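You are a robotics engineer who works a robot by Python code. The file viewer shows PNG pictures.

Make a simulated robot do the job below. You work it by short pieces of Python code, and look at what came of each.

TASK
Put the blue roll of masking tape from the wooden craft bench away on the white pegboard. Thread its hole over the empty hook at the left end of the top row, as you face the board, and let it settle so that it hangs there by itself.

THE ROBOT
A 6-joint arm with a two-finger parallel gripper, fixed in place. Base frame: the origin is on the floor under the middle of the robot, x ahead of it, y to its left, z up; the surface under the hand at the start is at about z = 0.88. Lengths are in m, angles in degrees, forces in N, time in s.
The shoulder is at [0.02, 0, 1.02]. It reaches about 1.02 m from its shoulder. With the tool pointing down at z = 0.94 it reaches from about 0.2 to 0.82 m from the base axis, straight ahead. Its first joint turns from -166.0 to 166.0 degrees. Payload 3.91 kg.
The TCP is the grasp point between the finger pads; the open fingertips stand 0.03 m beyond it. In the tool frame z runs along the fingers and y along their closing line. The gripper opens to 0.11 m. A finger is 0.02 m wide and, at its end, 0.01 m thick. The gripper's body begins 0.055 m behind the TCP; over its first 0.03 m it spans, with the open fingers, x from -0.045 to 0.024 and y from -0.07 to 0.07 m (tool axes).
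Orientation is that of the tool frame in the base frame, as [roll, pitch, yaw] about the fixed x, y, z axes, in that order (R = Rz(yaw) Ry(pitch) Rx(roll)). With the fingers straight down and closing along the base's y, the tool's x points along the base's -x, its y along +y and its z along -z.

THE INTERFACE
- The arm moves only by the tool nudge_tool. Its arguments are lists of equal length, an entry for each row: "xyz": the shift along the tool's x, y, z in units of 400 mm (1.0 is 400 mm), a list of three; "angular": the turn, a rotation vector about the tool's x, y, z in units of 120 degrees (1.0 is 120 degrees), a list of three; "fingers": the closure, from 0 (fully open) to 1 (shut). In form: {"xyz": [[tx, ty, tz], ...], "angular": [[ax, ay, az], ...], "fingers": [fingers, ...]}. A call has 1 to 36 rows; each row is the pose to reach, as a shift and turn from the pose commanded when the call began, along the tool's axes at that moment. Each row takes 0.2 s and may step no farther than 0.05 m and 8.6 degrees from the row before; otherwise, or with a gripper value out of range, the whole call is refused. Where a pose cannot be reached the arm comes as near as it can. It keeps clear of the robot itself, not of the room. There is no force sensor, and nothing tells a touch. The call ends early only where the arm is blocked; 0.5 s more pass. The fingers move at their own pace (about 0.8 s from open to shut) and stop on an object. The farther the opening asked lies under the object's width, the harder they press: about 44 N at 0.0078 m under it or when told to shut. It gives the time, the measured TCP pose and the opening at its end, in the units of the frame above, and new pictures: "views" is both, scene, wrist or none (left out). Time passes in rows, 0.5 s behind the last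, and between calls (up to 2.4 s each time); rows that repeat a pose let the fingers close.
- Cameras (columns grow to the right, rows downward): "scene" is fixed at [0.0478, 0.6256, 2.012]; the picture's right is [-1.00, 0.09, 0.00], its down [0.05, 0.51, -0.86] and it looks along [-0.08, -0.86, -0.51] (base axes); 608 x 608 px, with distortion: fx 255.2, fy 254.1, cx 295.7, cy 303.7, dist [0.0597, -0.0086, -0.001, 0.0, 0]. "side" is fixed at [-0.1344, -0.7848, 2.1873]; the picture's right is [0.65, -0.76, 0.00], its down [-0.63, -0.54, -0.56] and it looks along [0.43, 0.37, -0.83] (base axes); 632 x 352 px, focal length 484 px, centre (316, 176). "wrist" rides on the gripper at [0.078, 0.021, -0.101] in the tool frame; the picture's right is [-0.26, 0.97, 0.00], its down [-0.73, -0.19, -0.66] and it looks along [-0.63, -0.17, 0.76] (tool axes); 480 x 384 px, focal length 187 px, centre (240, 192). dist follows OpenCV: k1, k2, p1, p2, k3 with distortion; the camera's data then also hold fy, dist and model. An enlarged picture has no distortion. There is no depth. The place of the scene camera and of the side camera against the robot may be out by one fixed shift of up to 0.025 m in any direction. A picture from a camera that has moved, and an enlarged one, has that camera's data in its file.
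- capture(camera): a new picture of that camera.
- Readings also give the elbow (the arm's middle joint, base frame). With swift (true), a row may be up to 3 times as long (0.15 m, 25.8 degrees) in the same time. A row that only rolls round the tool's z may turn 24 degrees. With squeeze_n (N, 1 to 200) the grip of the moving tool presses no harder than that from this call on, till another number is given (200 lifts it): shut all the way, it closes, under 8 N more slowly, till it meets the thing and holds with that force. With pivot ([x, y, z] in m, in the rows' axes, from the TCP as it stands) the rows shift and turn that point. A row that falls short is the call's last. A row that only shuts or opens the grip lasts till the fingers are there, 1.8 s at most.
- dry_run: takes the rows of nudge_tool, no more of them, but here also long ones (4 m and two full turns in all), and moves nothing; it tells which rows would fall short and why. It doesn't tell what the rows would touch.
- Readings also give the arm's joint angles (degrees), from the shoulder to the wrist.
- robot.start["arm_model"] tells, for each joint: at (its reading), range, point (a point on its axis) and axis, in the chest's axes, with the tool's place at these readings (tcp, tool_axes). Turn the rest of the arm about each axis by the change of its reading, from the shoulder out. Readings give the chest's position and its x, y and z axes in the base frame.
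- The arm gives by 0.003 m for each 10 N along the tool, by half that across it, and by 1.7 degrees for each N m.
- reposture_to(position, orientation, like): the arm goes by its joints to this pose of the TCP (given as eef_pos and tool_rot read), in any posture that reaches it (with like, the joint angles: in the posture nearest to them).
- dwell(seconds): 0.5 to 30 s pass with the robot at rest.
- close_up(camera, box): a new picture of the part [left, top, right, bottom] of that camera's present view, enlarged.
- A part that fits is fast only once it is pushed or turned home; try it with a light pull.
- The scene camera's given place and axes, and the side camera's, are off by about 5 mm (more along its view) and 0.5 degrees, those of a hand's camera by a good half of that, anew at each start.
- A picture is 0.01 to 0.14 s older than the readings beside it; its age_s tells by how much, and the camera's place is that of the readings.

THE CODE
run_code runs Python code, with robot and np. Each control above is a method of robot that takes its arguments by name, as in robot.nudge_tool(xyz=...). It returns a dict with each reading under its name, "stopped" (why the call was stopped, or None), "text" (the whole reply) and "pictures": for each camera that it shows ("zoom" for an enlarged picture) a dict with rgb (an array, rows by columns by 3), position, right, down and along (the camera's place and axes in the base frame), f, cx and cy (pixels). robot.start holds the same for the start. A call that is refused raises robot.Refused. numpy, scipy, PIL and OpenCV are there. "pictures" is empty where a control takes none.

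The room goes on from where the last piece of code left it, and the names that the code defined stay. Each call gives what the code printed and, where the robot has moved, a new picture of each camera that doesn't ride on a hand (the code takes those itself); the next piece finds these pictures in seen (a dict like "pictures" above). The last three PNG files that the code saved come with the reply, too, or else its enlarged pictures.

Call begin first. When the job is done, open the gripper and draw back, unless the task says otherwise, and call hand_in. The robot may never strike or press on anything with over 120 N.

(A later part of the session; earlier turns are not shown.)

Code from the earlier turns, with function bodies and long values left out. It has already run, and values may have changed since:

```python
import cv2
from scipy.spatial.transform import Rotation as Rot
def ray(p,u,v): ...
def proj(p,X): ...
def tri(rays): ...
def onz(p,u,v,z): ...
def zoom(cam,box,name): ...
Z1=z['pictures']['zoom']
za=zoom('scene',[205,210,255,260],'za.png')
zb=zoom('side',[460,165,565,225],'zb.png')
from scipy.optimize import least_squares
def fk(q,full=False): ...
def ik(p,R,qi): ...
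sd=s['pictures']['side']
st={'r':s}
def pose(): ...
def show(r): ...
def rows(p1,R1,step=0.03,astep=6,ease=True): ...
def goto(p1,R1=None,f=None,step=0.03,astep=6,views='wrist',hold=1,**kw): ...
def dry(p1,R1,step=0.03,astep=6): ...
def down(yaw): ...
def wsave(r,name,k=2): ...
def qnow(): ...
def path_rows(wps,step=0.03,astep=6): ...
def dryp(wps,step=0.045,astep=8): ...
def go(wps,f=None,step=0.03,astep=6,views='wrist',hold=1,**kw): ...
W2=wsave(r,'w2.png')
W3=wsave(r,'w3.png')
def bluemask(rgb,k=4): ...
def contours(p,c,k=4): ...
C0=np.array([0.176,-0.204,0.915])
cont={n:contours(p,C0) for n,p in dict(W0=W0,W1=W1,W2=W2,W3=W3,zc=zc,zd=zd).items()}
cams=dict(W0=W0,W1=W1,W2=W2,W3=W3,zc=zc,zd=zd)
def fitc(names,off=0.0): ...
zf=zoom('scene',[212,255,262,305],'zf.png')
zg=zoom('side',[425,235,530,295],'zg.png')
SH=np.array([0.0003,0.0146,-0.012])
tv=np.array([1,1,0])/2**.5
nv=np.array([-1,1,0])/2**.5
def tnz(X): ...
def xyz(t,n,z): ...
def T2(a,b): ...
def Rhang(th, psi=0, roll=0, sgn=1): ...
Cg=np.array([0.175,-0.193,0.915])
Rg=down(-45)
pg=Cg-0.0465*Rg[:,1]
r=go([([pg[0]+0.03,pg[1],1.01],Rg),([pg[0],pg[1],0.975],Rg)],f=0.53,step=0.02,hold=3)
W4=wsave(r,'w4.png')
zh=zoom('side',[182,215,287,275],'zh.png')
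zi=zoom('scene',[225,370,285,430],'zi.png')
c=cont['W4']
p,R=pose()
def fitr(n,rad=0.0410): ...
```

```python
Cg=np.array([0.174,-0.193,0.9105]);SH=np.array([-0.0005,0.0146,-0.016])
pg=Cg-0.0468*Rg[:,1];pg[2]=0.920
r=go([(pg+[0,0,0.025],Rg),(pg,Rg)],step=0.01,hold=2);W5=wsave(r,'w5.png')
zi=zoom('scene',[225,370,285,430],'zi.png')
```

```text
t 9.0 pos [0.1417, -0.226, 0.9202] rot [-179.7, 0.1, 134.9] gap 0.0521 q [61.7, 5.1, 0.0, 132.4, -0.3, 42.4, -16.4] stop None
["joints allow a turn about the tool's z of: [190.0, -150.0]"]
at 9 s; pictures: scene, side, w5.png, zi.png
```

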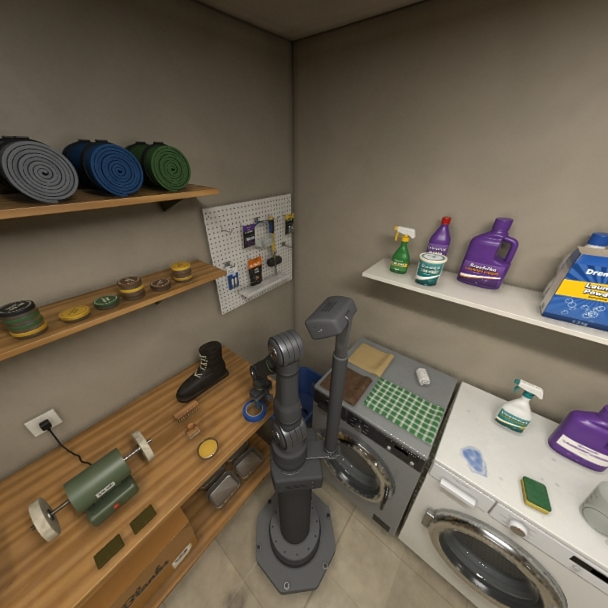

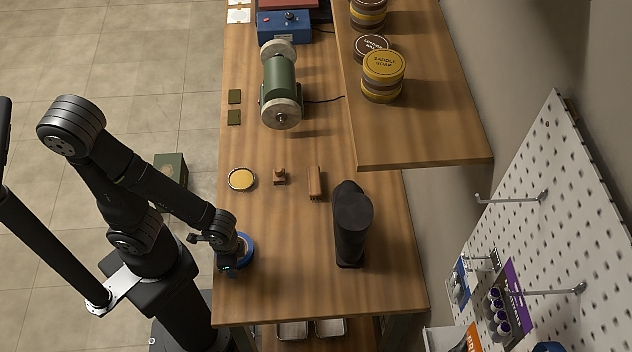

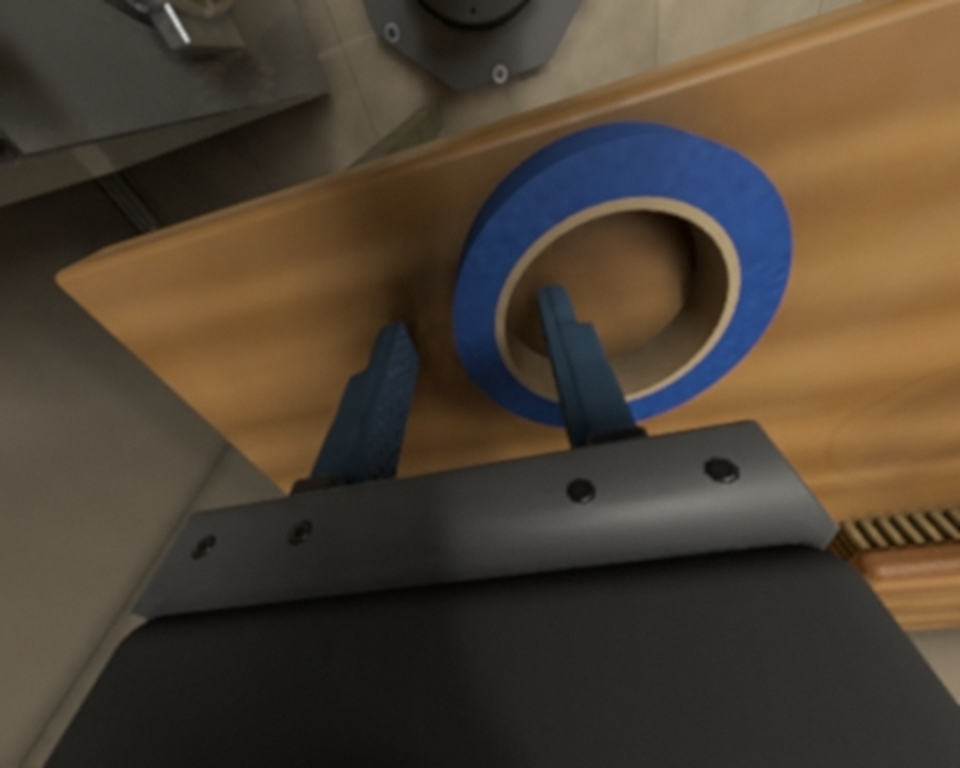

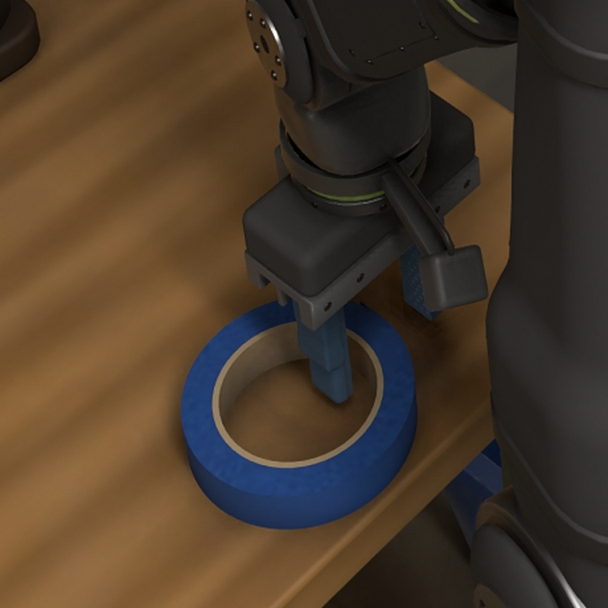

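```python
st['f']=1.0
r=robot.nudge_tool(xyz=[[0,0,0]]*8,angular=[[0,0,0]]*8,fingers=[0.65,0.75,0.85,1,1,1,1,1],views='wrist',squeeze_n=35);st['r']=r;show(r)
W6=wsave(r,'w6.png')
p,R=pose()
r=go([(p+[0,0,0.015],R),(p+[0.01,-0.01,0.06],R)],step=0.012,hold=2);W7=wsave(r,'w7.png')
zi=zoom('scene',[225,370,285,430],'zi.png')
```

```text
t 12.2 pos [0.1418, -0.226, 0.9202] rot [-179.7, 0.0, 135.5] gap 0.0162 q [61.7, 5.1, 0.0, 132.4, -0.2, 42.4, -17.0] stop None
t 13.9 pos [0.151, -0.2348, 0.9809] rot [-179.7, 0.1, 135.4] gap 0.0162 q [60.7, -1.8, 0.0, 126.6, -0.3, 55.1, -15.9] stop None
["joints allow a turn about the tool's z of: [180.0, -150.0]"]
at 14 s; pictures: scene, side, w6.png, w7.png, zi.png
```

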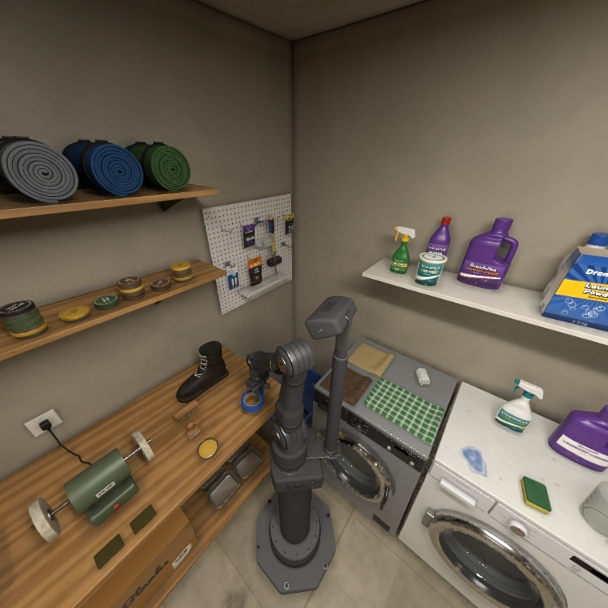

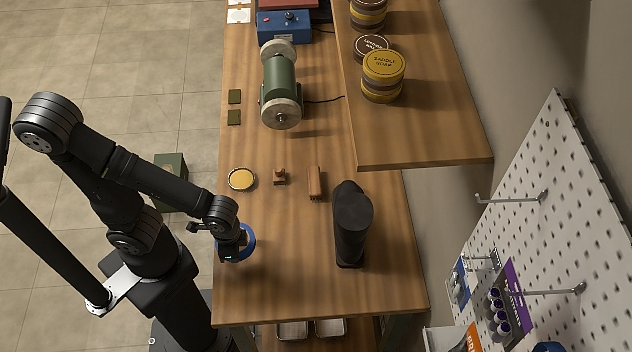

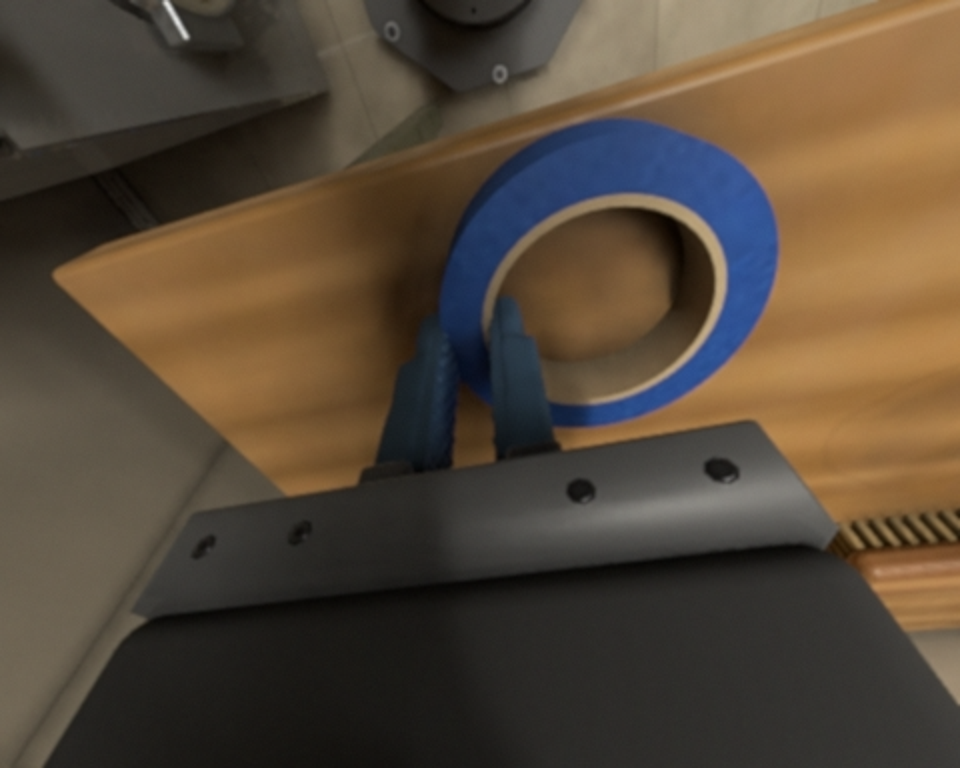

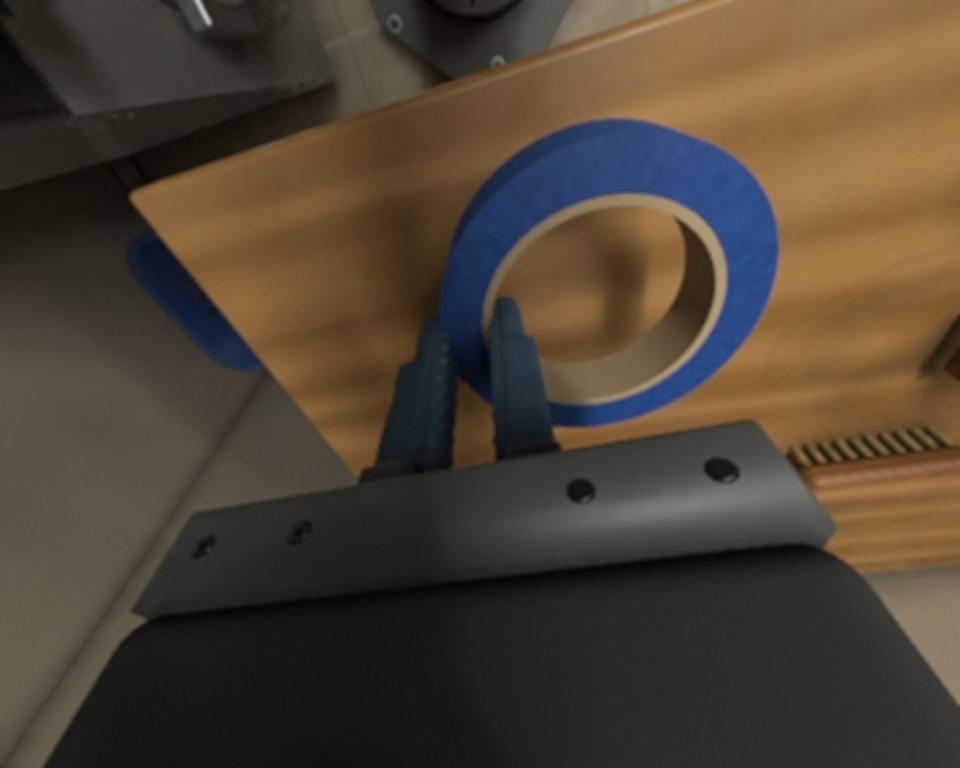

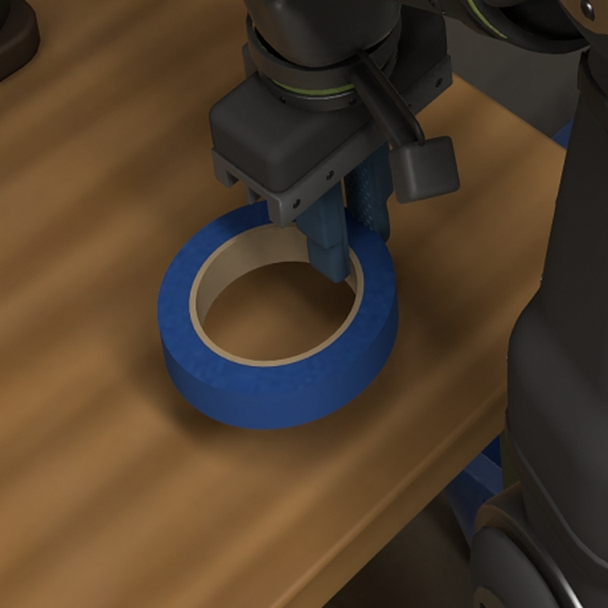

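```python
cams['W7']=W7
p,R=pose()
c=contours(W7,p+R@np.array([0,0.046,0.01]));cont['W7']=c[~((c[:,0]<282)&(c[:,1]>145))]
def fitring(Wp,cn,p,R):
    def f(x):
        nrm=R@np.array([x[3],x[4],1]);nrm/=np.linalg.norm(nrm);C=p+R@x[:3];res=[]
        for u,v in cn:
            o,d=ray(Wp,u,v);P=o+d*((C-o)@nrm)/(d@nrm);res.append(np.linalg.norm(P-C)-0.0412)
        return np.array(res)
    r=least_squares(f,[0,0.046,0.01,0,0],loss='soft_l1',f_scale=0.001);return r.x,np.std(r.fun)
print('ring near face in tool',fitring(W7,cont['W7'],p,R))
CT=np.array([0.0,0.0455,0.0215])   # ring centre in tool frame
RH=Rhang(8,6,0,1)
def tcp_for(C,R): return C-R@CT
qs=[qnow()]
q,e=ik(xyz(-0.16,-0.33,1.08),down(-70),qs[-1]);qs.append(q);print(q.round(1),e)
for n in (-0.56,-0.62,-0.68,-0.725):
    q,e=ik(tcp_for(xyz(-0.327,n,1.632),RH),RH,[80,20,0,50,60,35,30]);print(n,q.round(1),e)
    if n==-0.56: qpre=q
qs.append(qpre)
for a,b in zip(qs[:-1],qs[1:]):
    for u in np.linspace(0,1,9):
        q=a+(b-a)*u;pp,RR,pts=fk(q,True)
        print(q.round(0),'tcp',tnz(pp).round(3),'ring',tnz(pp+RR@CT).round(3),'wr',tnz(pts[5]).round(3),'elb',pts[3].round(2))
```

```text
ring near face in tool (array([-0.0001,  0.042 ,  0.0116, -0.0002,  0.0052]), np.float64(6.316631596841954e-05))
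[ 74.    2.8   0.  105.6  -0.   71.5  -4. ] 1.9434086649219786e-08
-0.56 [89.2 14.5  0.  53.5 75.1 39.3 25.2] 8.127793613426629e-09
-0.62 [84.4 21.3  0.  44.8 69.2 35.6 30.3] 4.1256118626216106e-10
-0.68 [80.4 29.6  0.  33.2 60.9 33.8 38.3] 2.2451010070605146e-13
-0.725 [77.9 37.5  0.  20.8 52.3 34.5 47.2] 3.768074221753154e-10
[ 61.  -2.   0. 127.  -0.  55. -16.] tcp [-0.059 -0.273  0.98 ] ring [-0.013 -0.273  0.958] wr [-0.058 -0.273  1.185] elb [-0.    0.04  1.44]
[ 62.  -1.   0. 124.  -0.  57. -14.] tcp [-0.07  -0.283  0.992] ring [-0.025 -0.285  0.97 ] wr [-0.069 -0.283  1.197] elb [0.   0.03 1.44]
[ 64.  -1.   0. 121.  -0.  59. -13.] tcp [-0.082 -0.292  1.004] ring [-0.036 -0.297  0.982] wr [-0.081 -0.292  1.209] elb [0.01 0.03 1.44]
[ 66.  -0.   0. 119.  -0.  61. -11.] tcp [-0.094 -0.301  1.016] ring [-0.049 -0.308  0.994] wr [-0.093 -0.301  1.221] elb [0.01 0.03 1.44]
[ 67.   1.   0. 116.  -0.  63. -10.] tcp [-0.107 -0.309  1.028] ring [-0.062 -0.318  1.007] wr [-0.106 -0.309  1.233] elb [0.01 0.02 1.44]
[ 69.   1.   0. 113.  -0.  65.  -8.] tcp [-0.119 -0.315  1.041] ring [-0.076 -0.327  1.019] wr [-0.119 -0.315  1.246] elb [0.01 0.02 1.44]
[ 71.   2.   0. 111.  -0.  67.  -7.] tcp [-0.133 -0.321  1.054] ring [-0.09  -0.336  1.032] wr [-0.132 -0.321  1.259] elb [0.01 0.02 1.44]
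[ 72.   2.   0. 108.  -0.  69.  -5.] tcp [-0.146 -0.326  1.067] ring [-0.104 -0.343  1.045] wr [-0.146 -0.326  1.272] elb [0.02 0.01 1.44]
[ 74.   3.   0. 106.  -0.  72.  -4.] tcp [-0.16 -0.33  1.08] ring [-0.119 -0.349  1.058] wr [-0.16  -0.33   1.285] elb [0.02 0.01 1.44]
[ 74.   3.   0. 106.  -0.  72.  -4.] tcp [-0.16 -0.33  1.08] ring [-0.119 -0.349  1.058] wr [-0.16  -0.33   1.285] elb [0.02 0.01 1.44]
[76.  4.  0. 99.  9. 67. -0.] tcp [-0.173 -0.388  1.118] ring [-0.134 -0.417  1.105] wr [-0.182 -0.344  1.318] elb [ 0.02 -0.    1.44]
[78.  6.  0. 93. 19. 63.  3.] tcp [-0.189 -0.441  1.167] ring [-0.155 -0.477  1.163] wr [-0.204 -0.354  1.352] elb [ 0.02 -0.01  1.44]
[80.  7.  0. 86. 28. 59.  7.] tcp [-0.21  -0.486  1.225] ring [-0.18  -0.526  1.232] wr [-0.224 -0.36   1.387] elb [ 0.02 -0.02  1.44]
[82.  9.  0. 80. 38. 55. 11.] tcp [-0.233 -0.521  1.291] ring [-0.209 -0.562  1.309] wr [-0.244 -0.363  1.421] elb [ 0.03 -0.03  1.44]
[83. 10.  0. 73. 47. 51. 14.] tcp [-0.257 -0.545  1.362] ring [-0.24  -0.583  1.39 ] wr [-0.262 -0.363  1.456] elb [ 0.03 -0.04  1.44]
[85. 12.  0. 67. 56. 47. 18.] tcp [-0.282 -0.557  1.437] ring [-0.271 -0.59   1.473] wr [-0.278 -0.359  1.49 ] elb [ 0.03 -0.05  1.44]
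[87. 13.  0. 60. 66. 43. 22.] tcp [-0.305 -0.557  1.511] ring [-0.3   -0.581  1.555] wr [-0.292 -0.353  1.523] elb [ 0.02 -0.07  1.44]
[89. 14.  0. 53. 75. 39. 25.] tcp [-0.325 -0.545  1.584] ring [-0.327 -0.56   1.632] wr [-0.304 -0.343  1.555] elb [ 0.02 -0.08  1.43]
at 14 s; pictures: none, as the robot has not moved
```

```python
CT=np.array([0.0,0.044,0.023])
qA=np.array([80,0,0,106,0,72,-5.]);qB=np.array([98,0,0,88,35,62,6.]);qC=np.array([97,6,0,65,75,46,20.])
qs=[qnow(),qA,qB,qC,qpre]
def qpath(a,b,n=4): return [fk(a+(b-a)*u) for u in np.linspace(0,1,n+1)[1:]]
for a,b in zip(qs[:-1],qs[1:]):
    for pp,RR in qpath(a,b):
        print('tcp',tnz(pp).round(3),'ring',tnz(pp+RR@CT).round(3),'cam',tnz(pp+RR@[0.078,0.021,-0.101]).round(3))
r=go(qpath(qnow(),qA,2),step=0.025,astep=5)
r=go(qpath(qA,qB,3),step=0.025,astep=5);W8=wsave(r,'w8.png')
```

```text
tcp [-0.089 -0.289  1.007] ring [-0.045 -0.295  0.984] cam [-0.057 -0.213  1.107]
tcp [-0.121 -0.3    1.035] ring [-0.078 -0.311  1.012] cam [-0.079 -0.228  1.135]
tcp [-0.154 -0.305  1.065] ring [-0.114 -0.322  1.041] cam [-0.103 -0.238  1.163]
tcp [-0.188 -0.304  1.095] ring [-0.15  -0.327  1.072] cam [-0.129 -0.244  1.193]
tcp [-0.21  -0.333  1.13 ] ring [-0.176 -0.365  1.114] cam [-0.145 -0.266  1.219]
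tcp [-0.237 -0.357  1.172] ring [-0.208 -0.396  1.164] cam [-0.164 -0.284  1.252]
tcp [-0.267 -0.373  1.222] ring [-0.245 -0.418  1.223] cam [-0.187 -0.298  1.29 ]
tcp [-0.3   -0.382  1.278] ring [-0.283 -0.427  1.289] cam [-0.211 -0.306  1.335]
tcp [-0.311 -0.417  1.343] ring [-0.299 -0.46   1.365] cam [-0.22  -0.336  1.387]
tcp [-0.32  -0.443  1.412] ring [-0.312 -0.48   1.443] cam [-0.228 -0.358  1.444]
tcp [-0.326 -0.459  1.482] ring [-0.322 -0.489  1.522] cam [-0.233 -0.371  1.503]
tcp [-0.33  -0.465  1.552] ring [-0.33  -0.486  1.597] cam [-0.238 -0.375  1.563]
tcp [-0.331 -0.485  1.561] ring [-0.331 -0.504  1.606] cam [-0.239 -0.394  1.571]
tcp [-0.33  -0.505  1.569] ring [-0.331 -0.523  1.615] cam [-0.24  -0.413  1.578]
tcp [-0.328 -0.525  1.577] ring [-0.33  -0.543  1.623] cam [-0.239 -0.432  1.584]
tcp [-0.325 -0.545  1.584] ring [-0.327 -0.562  1.631] cam [-0.237 -0.451  1.591]
t 15.9 pos [0.0812, -0.3477, 1.0953] rot [-180.0, 1.8, 105.0] gap 0.0005 q [80.1, 0.2, 0.0, 106.0, 0.2, 72.1, -5.1] stop None
["joints allow a turn about the tool's z of: [170.0, -160.0]"]
t 18.8 pos [0.0584, -0.4824, 1.2785] rot [139.3, 20.7, 59.8] gap 0.0005 q [97.8, 0.1, 0.0, 87.9, 34.7, 61.9, 6.3] stop None
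["joints allow a turn about the tool's z of: [160.0, -170.0]"]
at 19 s; pictures: scene, side, w8.png
```

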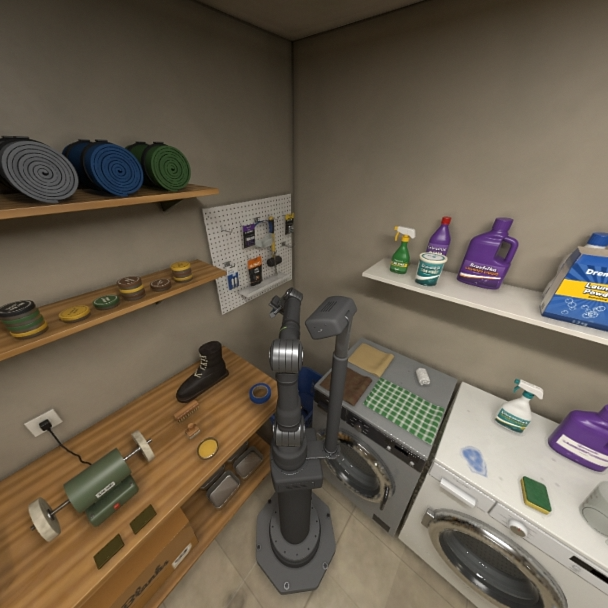

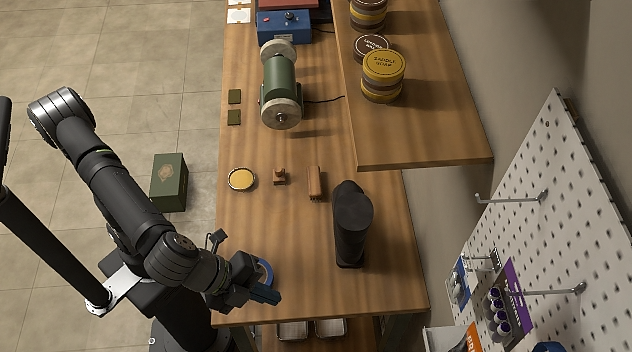

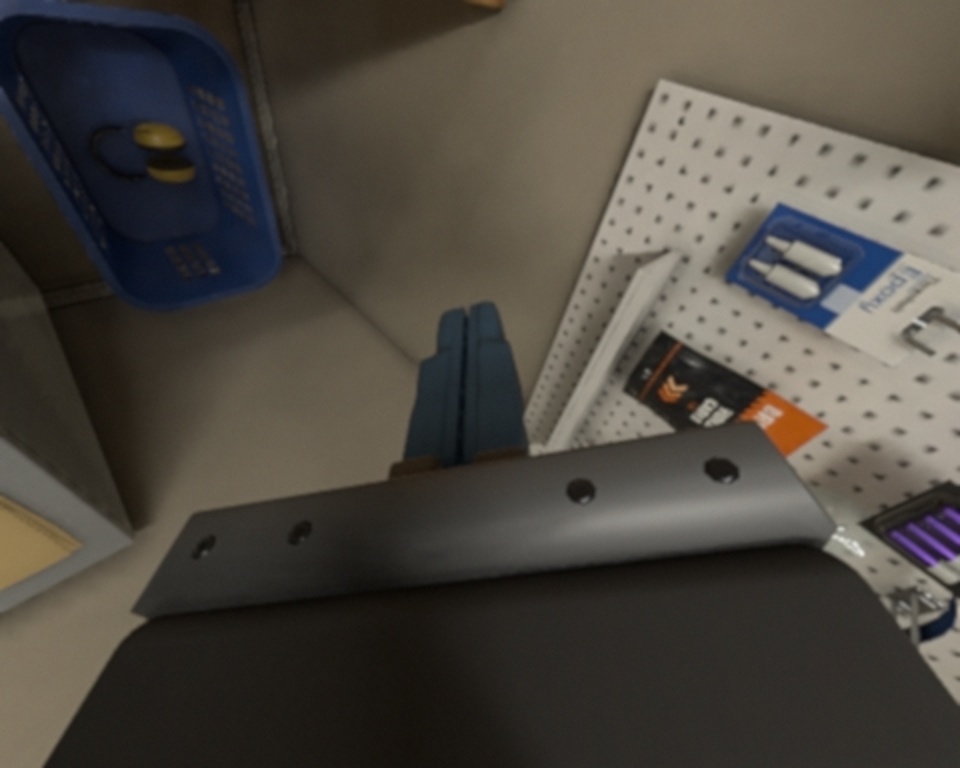

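```python
Cn=onz(seen['scene'],260,391,0.9268)+SH;print(Cn,tnz(Cn))
r=go(qpath(qnow(),qA,3),f=0.53,step=0.03,astep=6);W9=wsave(r,'w9.png')
zj=zoom('scene',[232,365,292,425],'zj.png')
zk=zoom('side',[200,240,305,300],'zk.png')
```

```text
[ 0.1498 -0.2974  0.9108] [-0.1043 -0.3162  0.9108]
t 21.6 pos [0.0815, -0.3491, 1.093] rot [-180.0, 2.4, 104.9] gap 0.0516 q [80.1, 0.0, 0.0, 106.4, 0.3, 71.2, -5.0] stop None
["joints allow a turn about the tool's z of: [170.0, -160.0]"]
at 22 s; pictures: scene, side, w9.png, zj.png, zk.png
```

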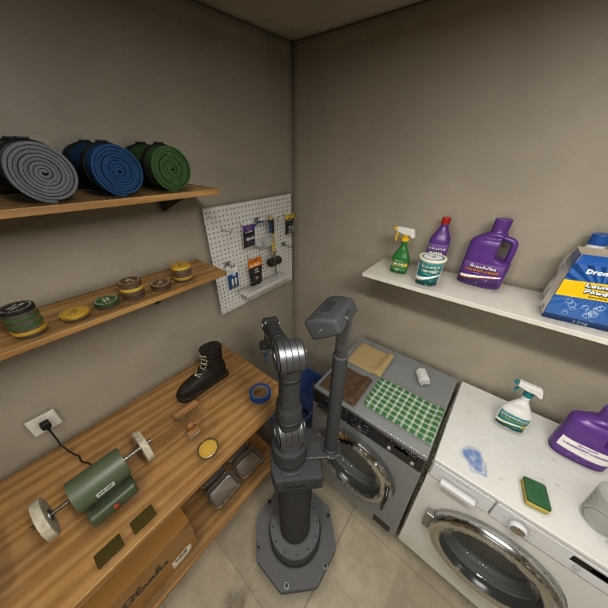

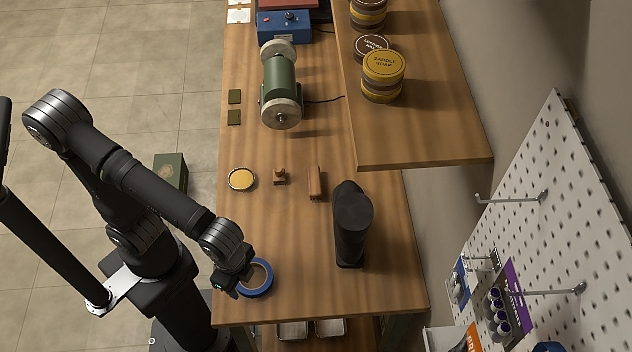

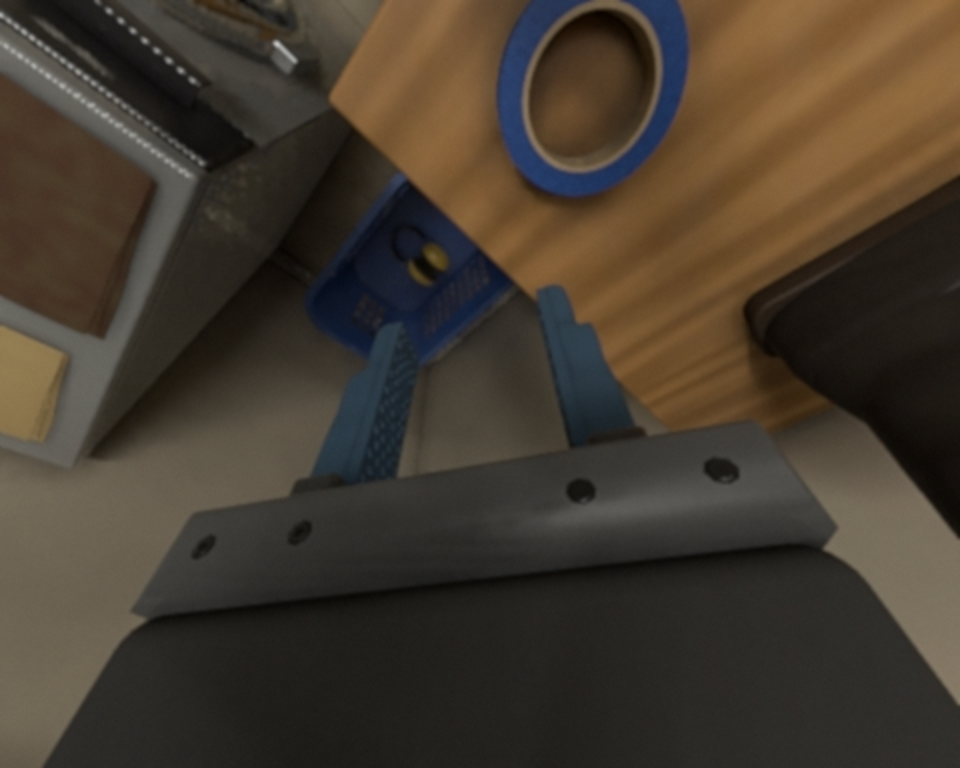

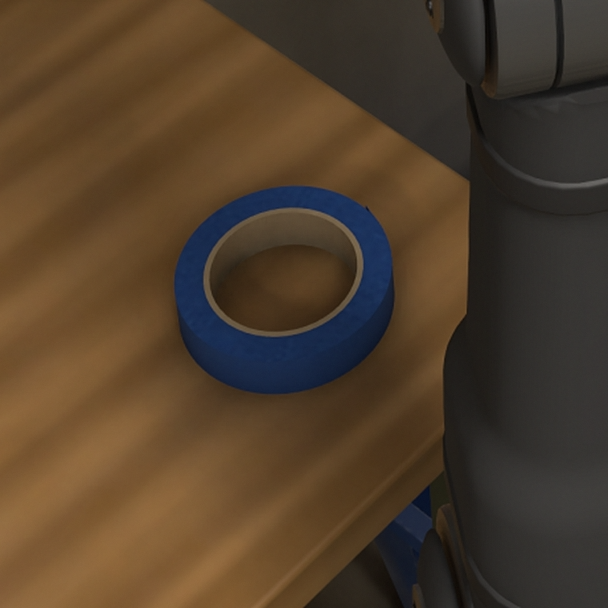

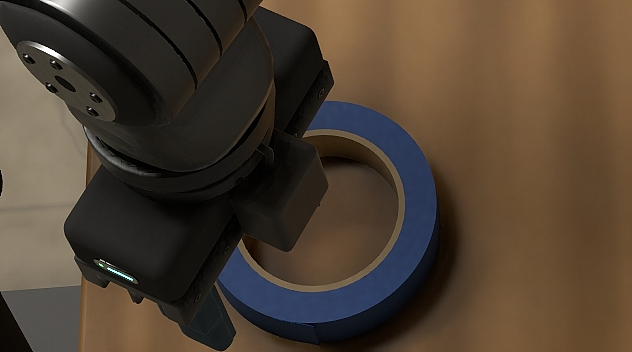

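```python
cams['W9']=W9;cont['W9']=contours(W9,Cn)
cams['zj']=zj;cont['zj']=contours(zj,Cn-SH)
def fitz(n,z):
    P=np.array([onz(cams[n],u,v,z) for u,v in cont[n]])
    r=least_squares(lambda x:np.linalg.norm(P[:,:2]-x[:2],axis=1)-x[2],[*P[:,:2].mean(0),0.04],loss='soft_l1',f_scale=0.001);return r.x
print(fitz('W9',0.9105),fitz('zj',0.9268)+[SH[0],SH[1],0])
Cg=np.r_[fitz('W9',0.9105)[:2],0.9105];Rg=down(-95)
pg=Cg-0.045*Rg[:,1]
r=go([([pg[0],pg[1],1.01],Rg),([pg[0],pg[1],0.96],Rg)],step=0.02,hold=3);W10=wsave(r,'w10.png')
cams['W10']=W10;c=contours(W10,Cg+0.02*Rg[:,1]);cont['W10']=c[~((c[:,0]>262)&(c[:,0]<312)&(c[:,1]>138))]
print(fitz('W10',0.9105),fitc(['W9','W10']),fitr('W10',0.0412))
```

```text
[ 0.1502 -0.2932  0.0415] [ 0.15   -0.2943  0.0413]
t 24.1 pos [0.1043, -0.2874, 0.9605] rot [-179.7, -0.2, 85.2] gap 0.0516 q [73.5, 5.2, 0.0, 123.7, -0.2, 51.4, 21.4] stop None
["joints allow a turn about the tool's z of: [150.0, -190.0]"]
[ 0.152  -0.2909  0.0409] (array([ 0.1522, -0.294 ,  0.9042,  0.0425]), np.float64(0.00044314999022585227)) [ 0.1522 -0.2914  0.9094]
at 24 s; pictures: scene, side, w10.png
```

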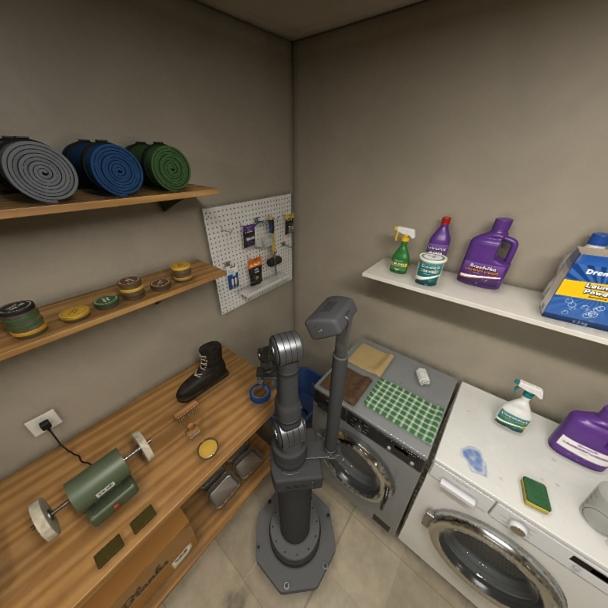

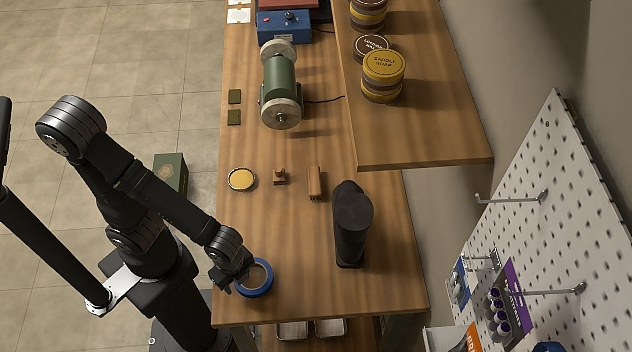

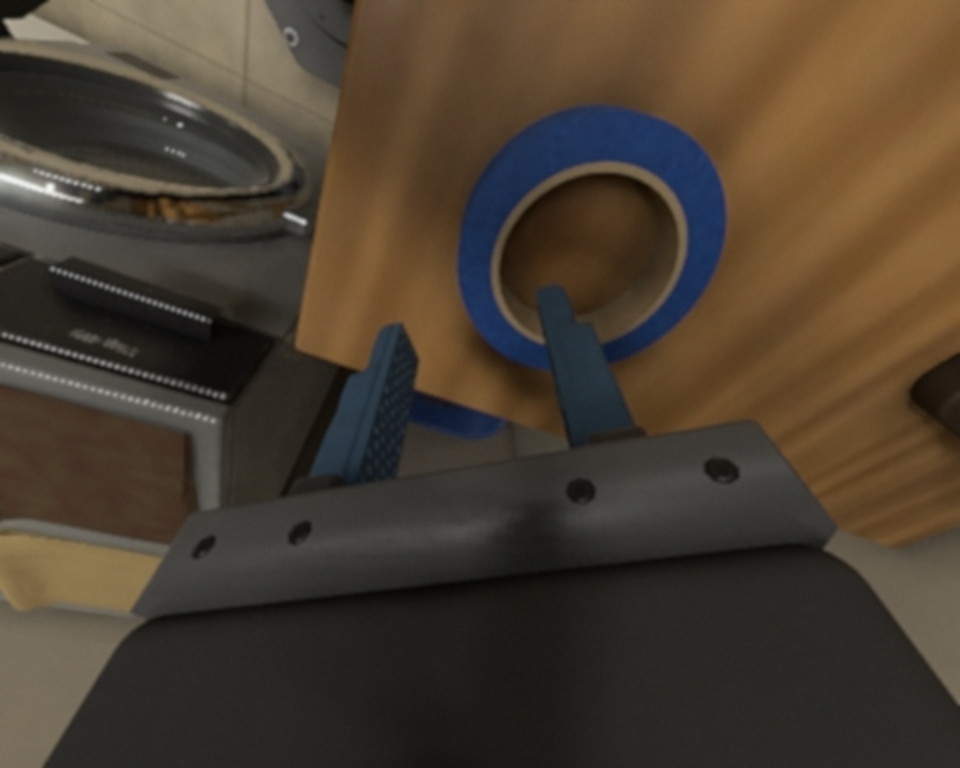

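```python
Cg=np.array([0.152,-0.2915,0.909]);pg=Cg-0.0445*Rg[:,1];pg[2]=0.916
r=go([(pg+[0,0,0.02],Rg),(pg,Rg)],step=0.008,hold=2)
st['f']=1.0
r=robot.nudge_tool(xyz=[[0,0,0]]*9,angular=[[0,0,0]]*9,fingers=[0.62,0.7,0.78,0.86,1,1,1,1,1],views='wrist',squeeze_n=200);st['r']=r;show(r)
def inhand(r):
    Wp=r['pictures']['wrist'];p,R=pose()
    c=contours(Wp,p+R@np.array([0,0.046,0.01]));c=c[~((c[:,0]<282)&(c[:,1]>145))]
    x,e=fitring(Wp,c,p,R);print('  in hand',x,round(e,5));return x
inhand(r);wsave(r,'w11.png')
p,R=pose()
r=go([(p+[0,0,0.02],R)],step=0.008,hold=2);inhand(r)
r=robot.dwell(seconds=5);st['r']=r;show(r)
p,R=pose()
r=go([(p+[0.03,0.03,0],down(-80)),(p+[0.05,0.0,0.005],down(-95)),(p+[0.04,0.02,0],down(-80))],step=0.025,astep=5);inhand(r);wsave(r,'w12.png')
```

```text
t 26.0 pos [0.1083, -0.2898, 0.917] rot [179.9, 0.0, 84.8] gap 0.0516 q [73.0, 11.4, 0.0, 126.0, 0.2, 42.6, 22.0] stop None
["joints allow a turn about the tool's z of: [150.0, -190.0]"]
t 29.0 pos [0.1084, -0.2898, 0.917] rot [179.9, 0.0, 84.8] gap 0.0155 q [73.0, 11.4, 0.0, 126.0, 0.2, 42.6, 22.1] stop None
  in hand [ 0.0013  0.0437  0.0065 -0.0053 -0.003 ] 7e-05
t 30.1 pos [0.1096, -0.2879, 0.9378] rot [179.9, -0.2, 84.9] gap 0.0155 q [72.8, 8.6, 0.0, 125.0, 0.1, 46.5, 22.3] stop None
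["joints allow a turn about the tool's z of: [150.0, -190.0]"]
  in hand [-0.0002  0.0431  0.0081 -0.0077 -0.0068] 7e-05
t 35.1 pos [0.1096, -0.2879, 0.9377] rot [180.0, -0.1, 84.8] gap 0.0154 q [72.8, 8.6, 0.0, 125.0, 0.1, 46.5, 22.3] stop None
t 37.8 pos [0.1488, -0.2701, 0.9365] rot [-180.0, 0.3, 99.9] gap 0.0154 q [64.3, 8.1, 0.0, 125.7, 0.0, 46.0, 15.9] stop None
["joints allow a turn about the tool's z of: [150.0, -180.0]"]
  in hand [ 0.0019  0.0432  0.008  -0.0009 -0.0058] 7e-05
at 38 s; pictures: scene, side, w11.png, w12.png
```

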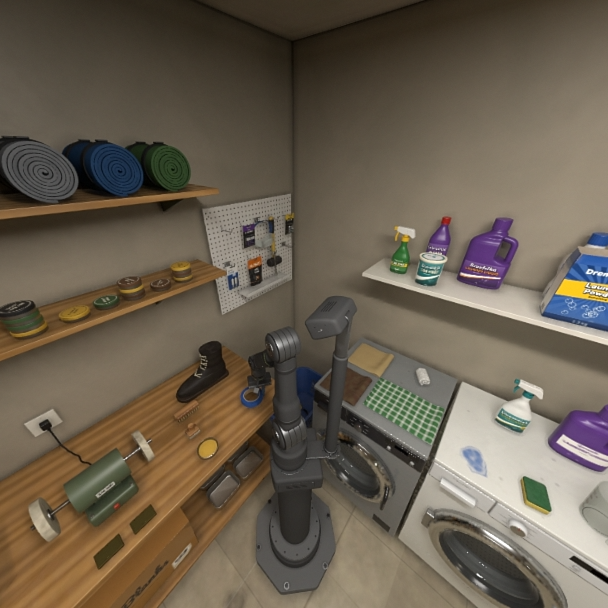

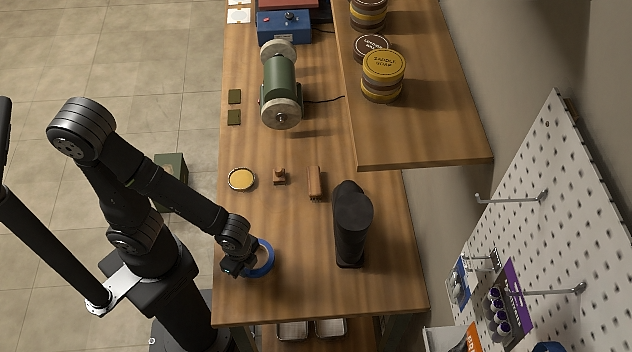

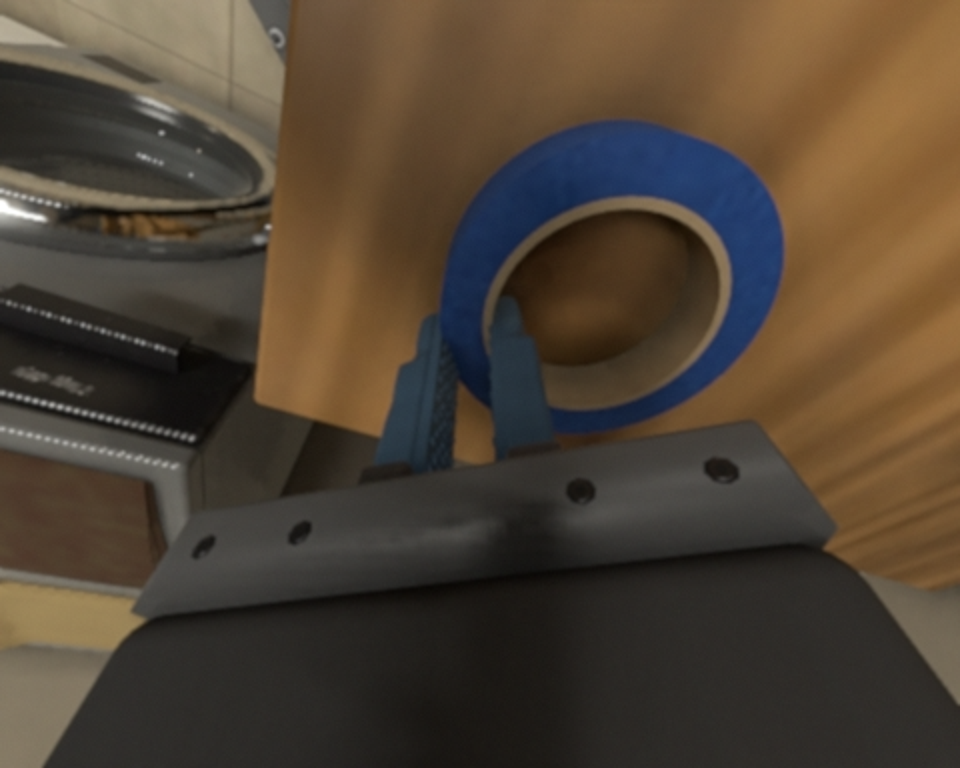

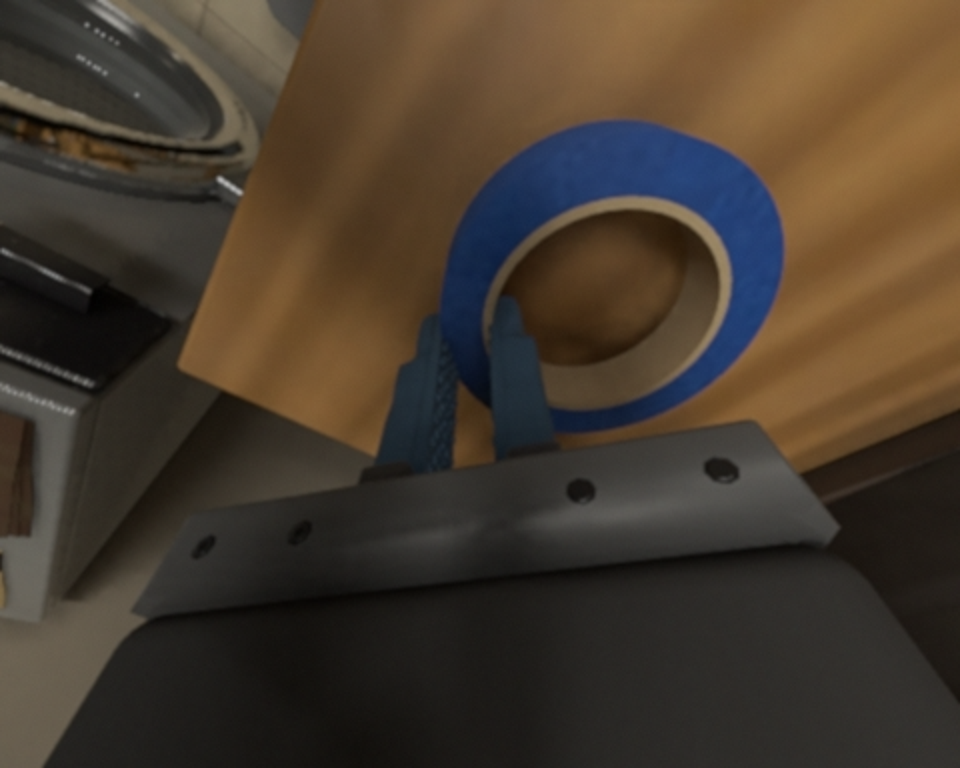

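```python
def inhand(r):
    Wp=r['pictures']['wrist']
    assert r['finger_gap']>0.012,'ring lost'
    p,R=pose()
    c=contours(Wp,p+R@np.array([0,0.046,0.01]));c=c[~((c[:,0]<282)&(c[:,1]>145))]
    e=cv2.fitEllipse(c.astype(np.float32));print('  ellipse',np.round(np.r_[e[0],e[1],e[2]],1))
inhand(r)
for P in ([0.15,-0.28,0.98],[0.15,-0.29,1.03],[0.15,-0.31,1.08]):
    r=go([(P,down(-75))],step=0.012,astep=4);inhand(r)
wsave(r,'w13.png');
```

```text
ellipse [303.4 151.7 100.5 130.9  62.5]
t 39.0 pos [0.1494, -0.2788, 0.9813] rot [-180.0, -0.1, 105.2] gap 0.0154 q [65.1, 3.8, 0.0, 121.4, 0.1, 54.8, 9.6] stop None
["joints allow a turn about the tool's z of: [160.0, -180.0]"]
  ellipse [303.5 151.6 100.4 130.7  62.6]
t 40.3 pos [0.1508, -0.2884, 1.0292] rot [179.9, -0.1, 105.2] gap 0.0154 q [65.7, 0.5, 0.0, 116.2, 0.1, 63.4, 9.1] stop None
["joints allow a turn about the tool's z of: [160.0, -180.0]"]
  ellipse [303.5 151.6 100.4 130.7  62.7]
t 41.7 pos [0.1484, -0.3118, 1.0813] rot [179.9, 0.0, 104.7] gap 0.0154 q [67.5, -0.5, 0.0, 108.6, 0.0, 71.9, 7.8] stop None
["joints allow a turn about the tool's z of: [160.0, -180.0]"]
  ellipse [303.5 151.6 100.4 130.8  62.6]
at 42 s; pictures: scene, side, w13.png
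```

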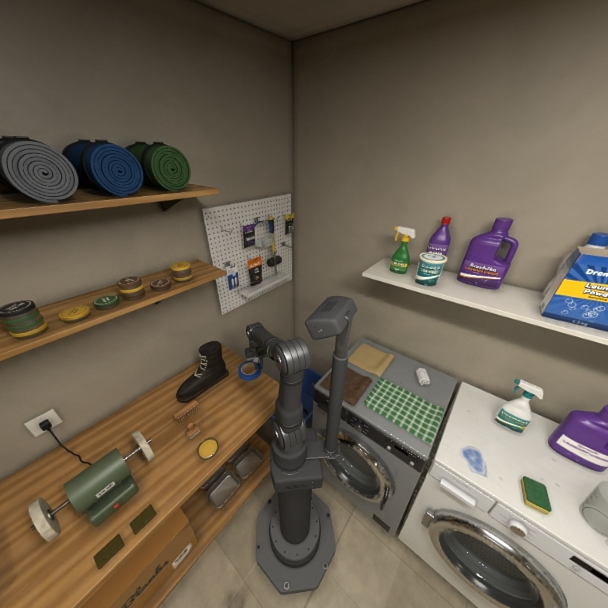

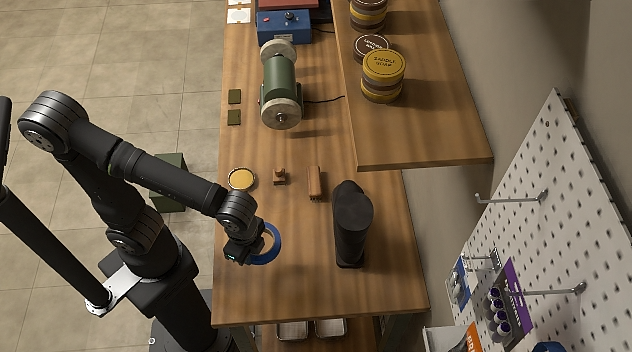

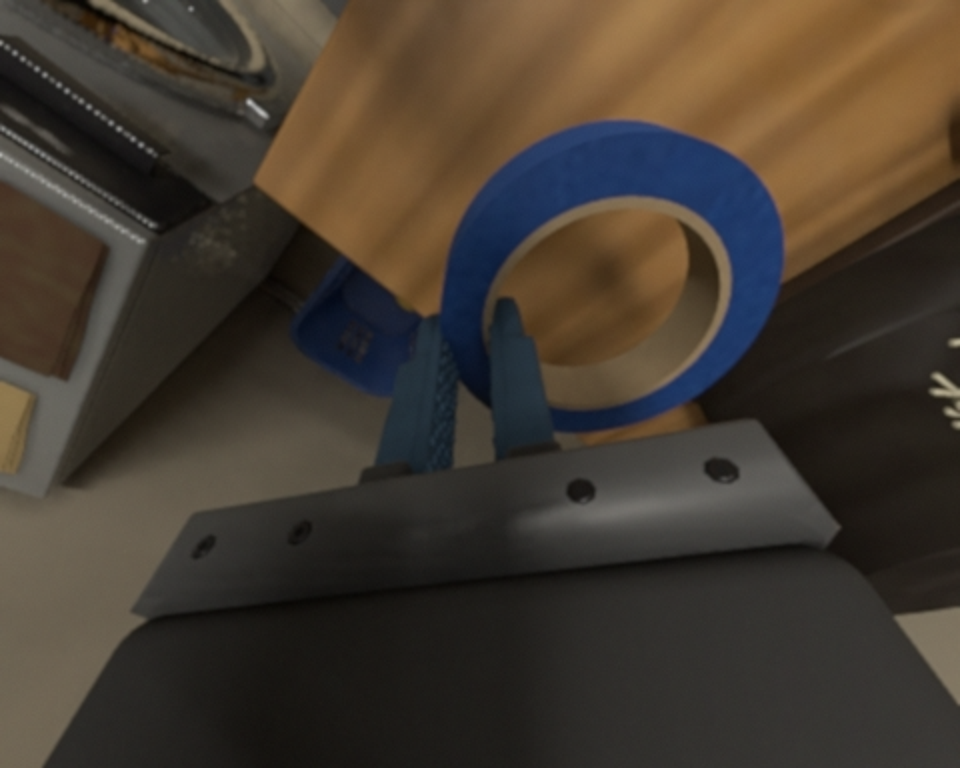

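```python
CT=np.array([0.0,0.044,0.0195])
qA=np.array([76,0,0,96,50,55,10.]);qB=np.array([97,2,0,82,65,50,15.]);qC=np.array([97,6,0,65,75,46,20.])
qs=[qnow(),qA,qB,qC]
for a,b in zip(qs[:-1],qs[1:]):
    for pp,RR in qpath(a,b):
        print('tcp',tnz(pp).round(3),'ring',tnz(pp+RR@CT).round(3),'cam',tnz(pp+RR@[0.078,0.021,-0.101]).round(3),'z',tnz(RR[:,2]).round(2))
r=go(qpath(qnow(),qA,4),step=0.015,astep=3);inhand(r);W14=wsave(r,'w14.png')
```

```text
tcp [-0.103 -0.37   1.107] ring [-0.066 -0.4    1.098] cam [-0.052 -0.3    1.203] z [ 0.13 -0.2  -0.97]
tcp [-0.1   -0.414  1.145] ring [-0.066 -0.448  1.147] cam [-0.052 -0.331  1.232] z [ 0.22 -0.41 -0.89]
tcp [-0.104 -0.453  1.192] ring [-0.076 -0.489  1.206] cam [-0.057 -0.36   1.269] z [ 0.27 -0.6  -0.75]
tcp [-0.117 -0.484  1.248] ring [-0.096 -0.52   1.272] cam [-0.067 -0.383  1.312] z [ 0.27 -0.77 -0.58]
tcp [-0.166 -0.486  1.285] ring [-0.15  -0.523  1.312] cam [-0.106 -0.388  1.342] z [ 0.19 -0.84 -0.51]
tcp [-0.215 -0.481  1.322] ring [-0.205 -0.517  1.353] cam [-0.145 -0.386  1.373] z [ 0.1  -0.9  -0.43]
tcp [-0.264 -0.469  1.361] ring [-0.258 -0.502  1.395] cam [-0.183 -0.378  1.405] z [-0.   -0.94 -0.34]
tcp [-0.31  -0.449  1.4  ] ring [-0.308 -0.479  1.437] cam [-0.221 -0.364  1.438] z [-0.1  -0.96 -0.25]
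tcp [-0.318 -0.456  1.438] ring [-0.317 -0.483  1.478] cam [-0.227 -0.369  1.469] z [-0.12 -0.98 -0.18]
tcp [-0.324 -0.461  1.476] ring [-0.323 -0.485  1.518] cam [-0.232 -0.373  1.501] z [-0.13 -0.99 -0.1 ]
tcp [-0.328 -0.464  1.515] ring [-0.327 -0.485  1.558] cam [-0.235 -0.375  1.532] z [-0.13 -0.99 -0.03]
tcp [-0.33  -0.465  1.552] ring [-0.329 -0.482  1.597] cam [-0.238 -0.375  1.563] z [-0.14 -0.99  0.05]
t 47.0 pos [0.2598, -0.4238, 1.2479] rot [126.1, 8.4, 70.7] gap 0.0155 q [75.6, 0.0, 0.0, 96.2, 50.1, 54.6, 10.0] stop None
["joints allow a turn about the tool's z of: [160.0, -180.0]"]
  ellipse [303.5 151.5 100.4 130.8  62.5]
at 47 s; pictures: scene, side, w14.png
```

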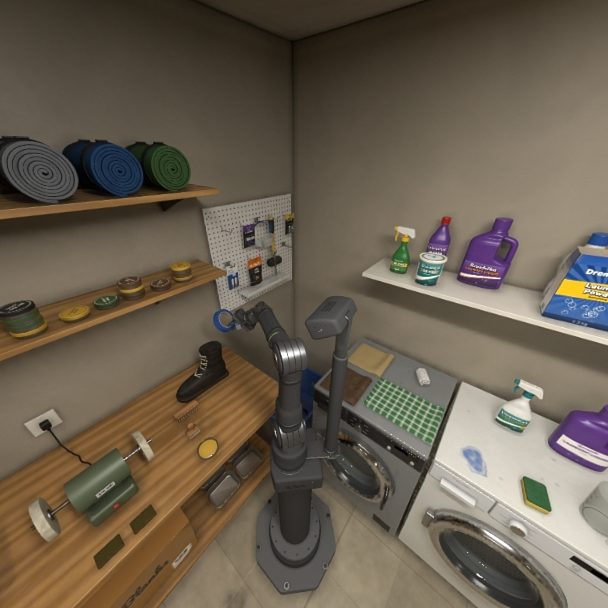

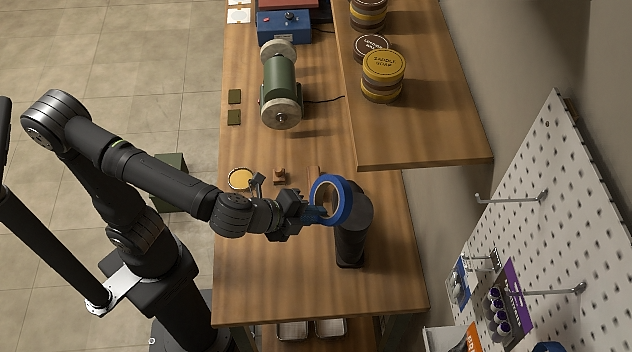

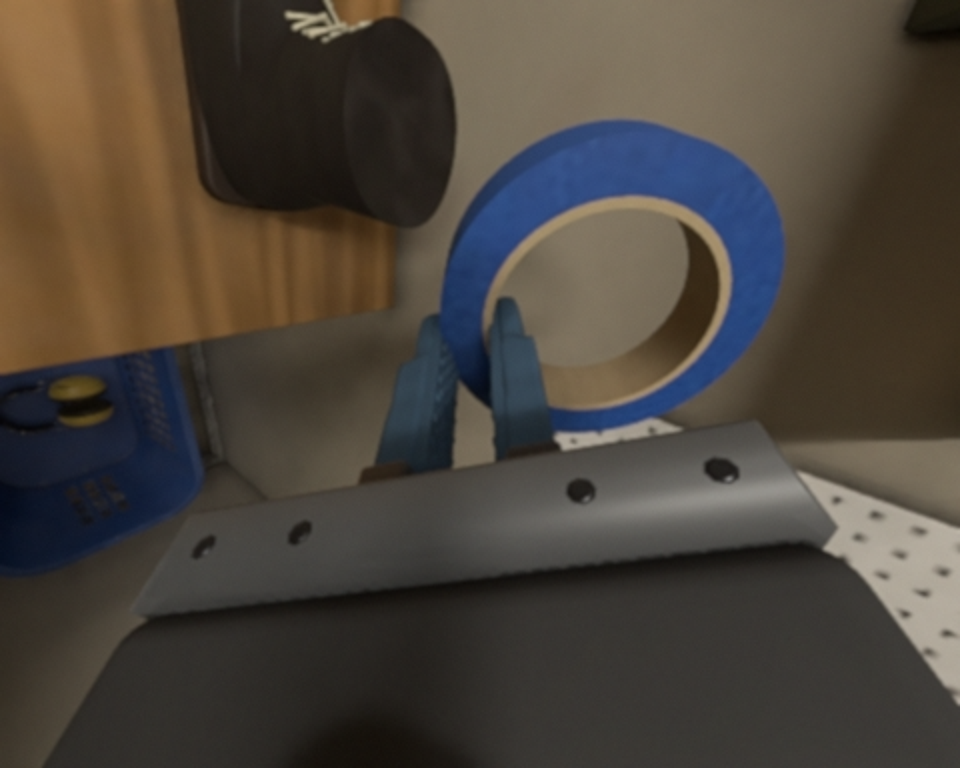

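```python
r=go(qpath(qnow(),qB,4),step=0.015,astep=3);inhand(r);W15=wsave(r,'w15.png')
r=go(qpath(qnow(),qC,4),step=0.015,astep=3);inhand(r);W16=wsave(r,'w16.png')
```

```text
t 51.4 pos [0.0992, -0.5374, 1.3976] rot [105.1, 6.2, 40.5] gap 0.0154 q [96.7, 2.0, 0.0, 82.3, 64.8, 49.7, 14.9] stop None
["joints allow a turn about the tool's z of: [150.0, -180.0]"]
  ellipse [303.5 151.5 100.4 130.7  62.6]
t 54.3 pos [0.094, -0.5621, 1.5537] rot [87.0, 3.5, 37.0] gap 0.0154 q [97.1, 5.9, 0.0, 65.1, 75.3, 46.0, 20.1] stop None
["joints allow a turn about the tool's z of: [150.0, -190.0]"]
  ellipse [303.6 151.5 100.5 130.8  62.5]
at 54 s; pictures: scene, side, w15.png, w16.png
```

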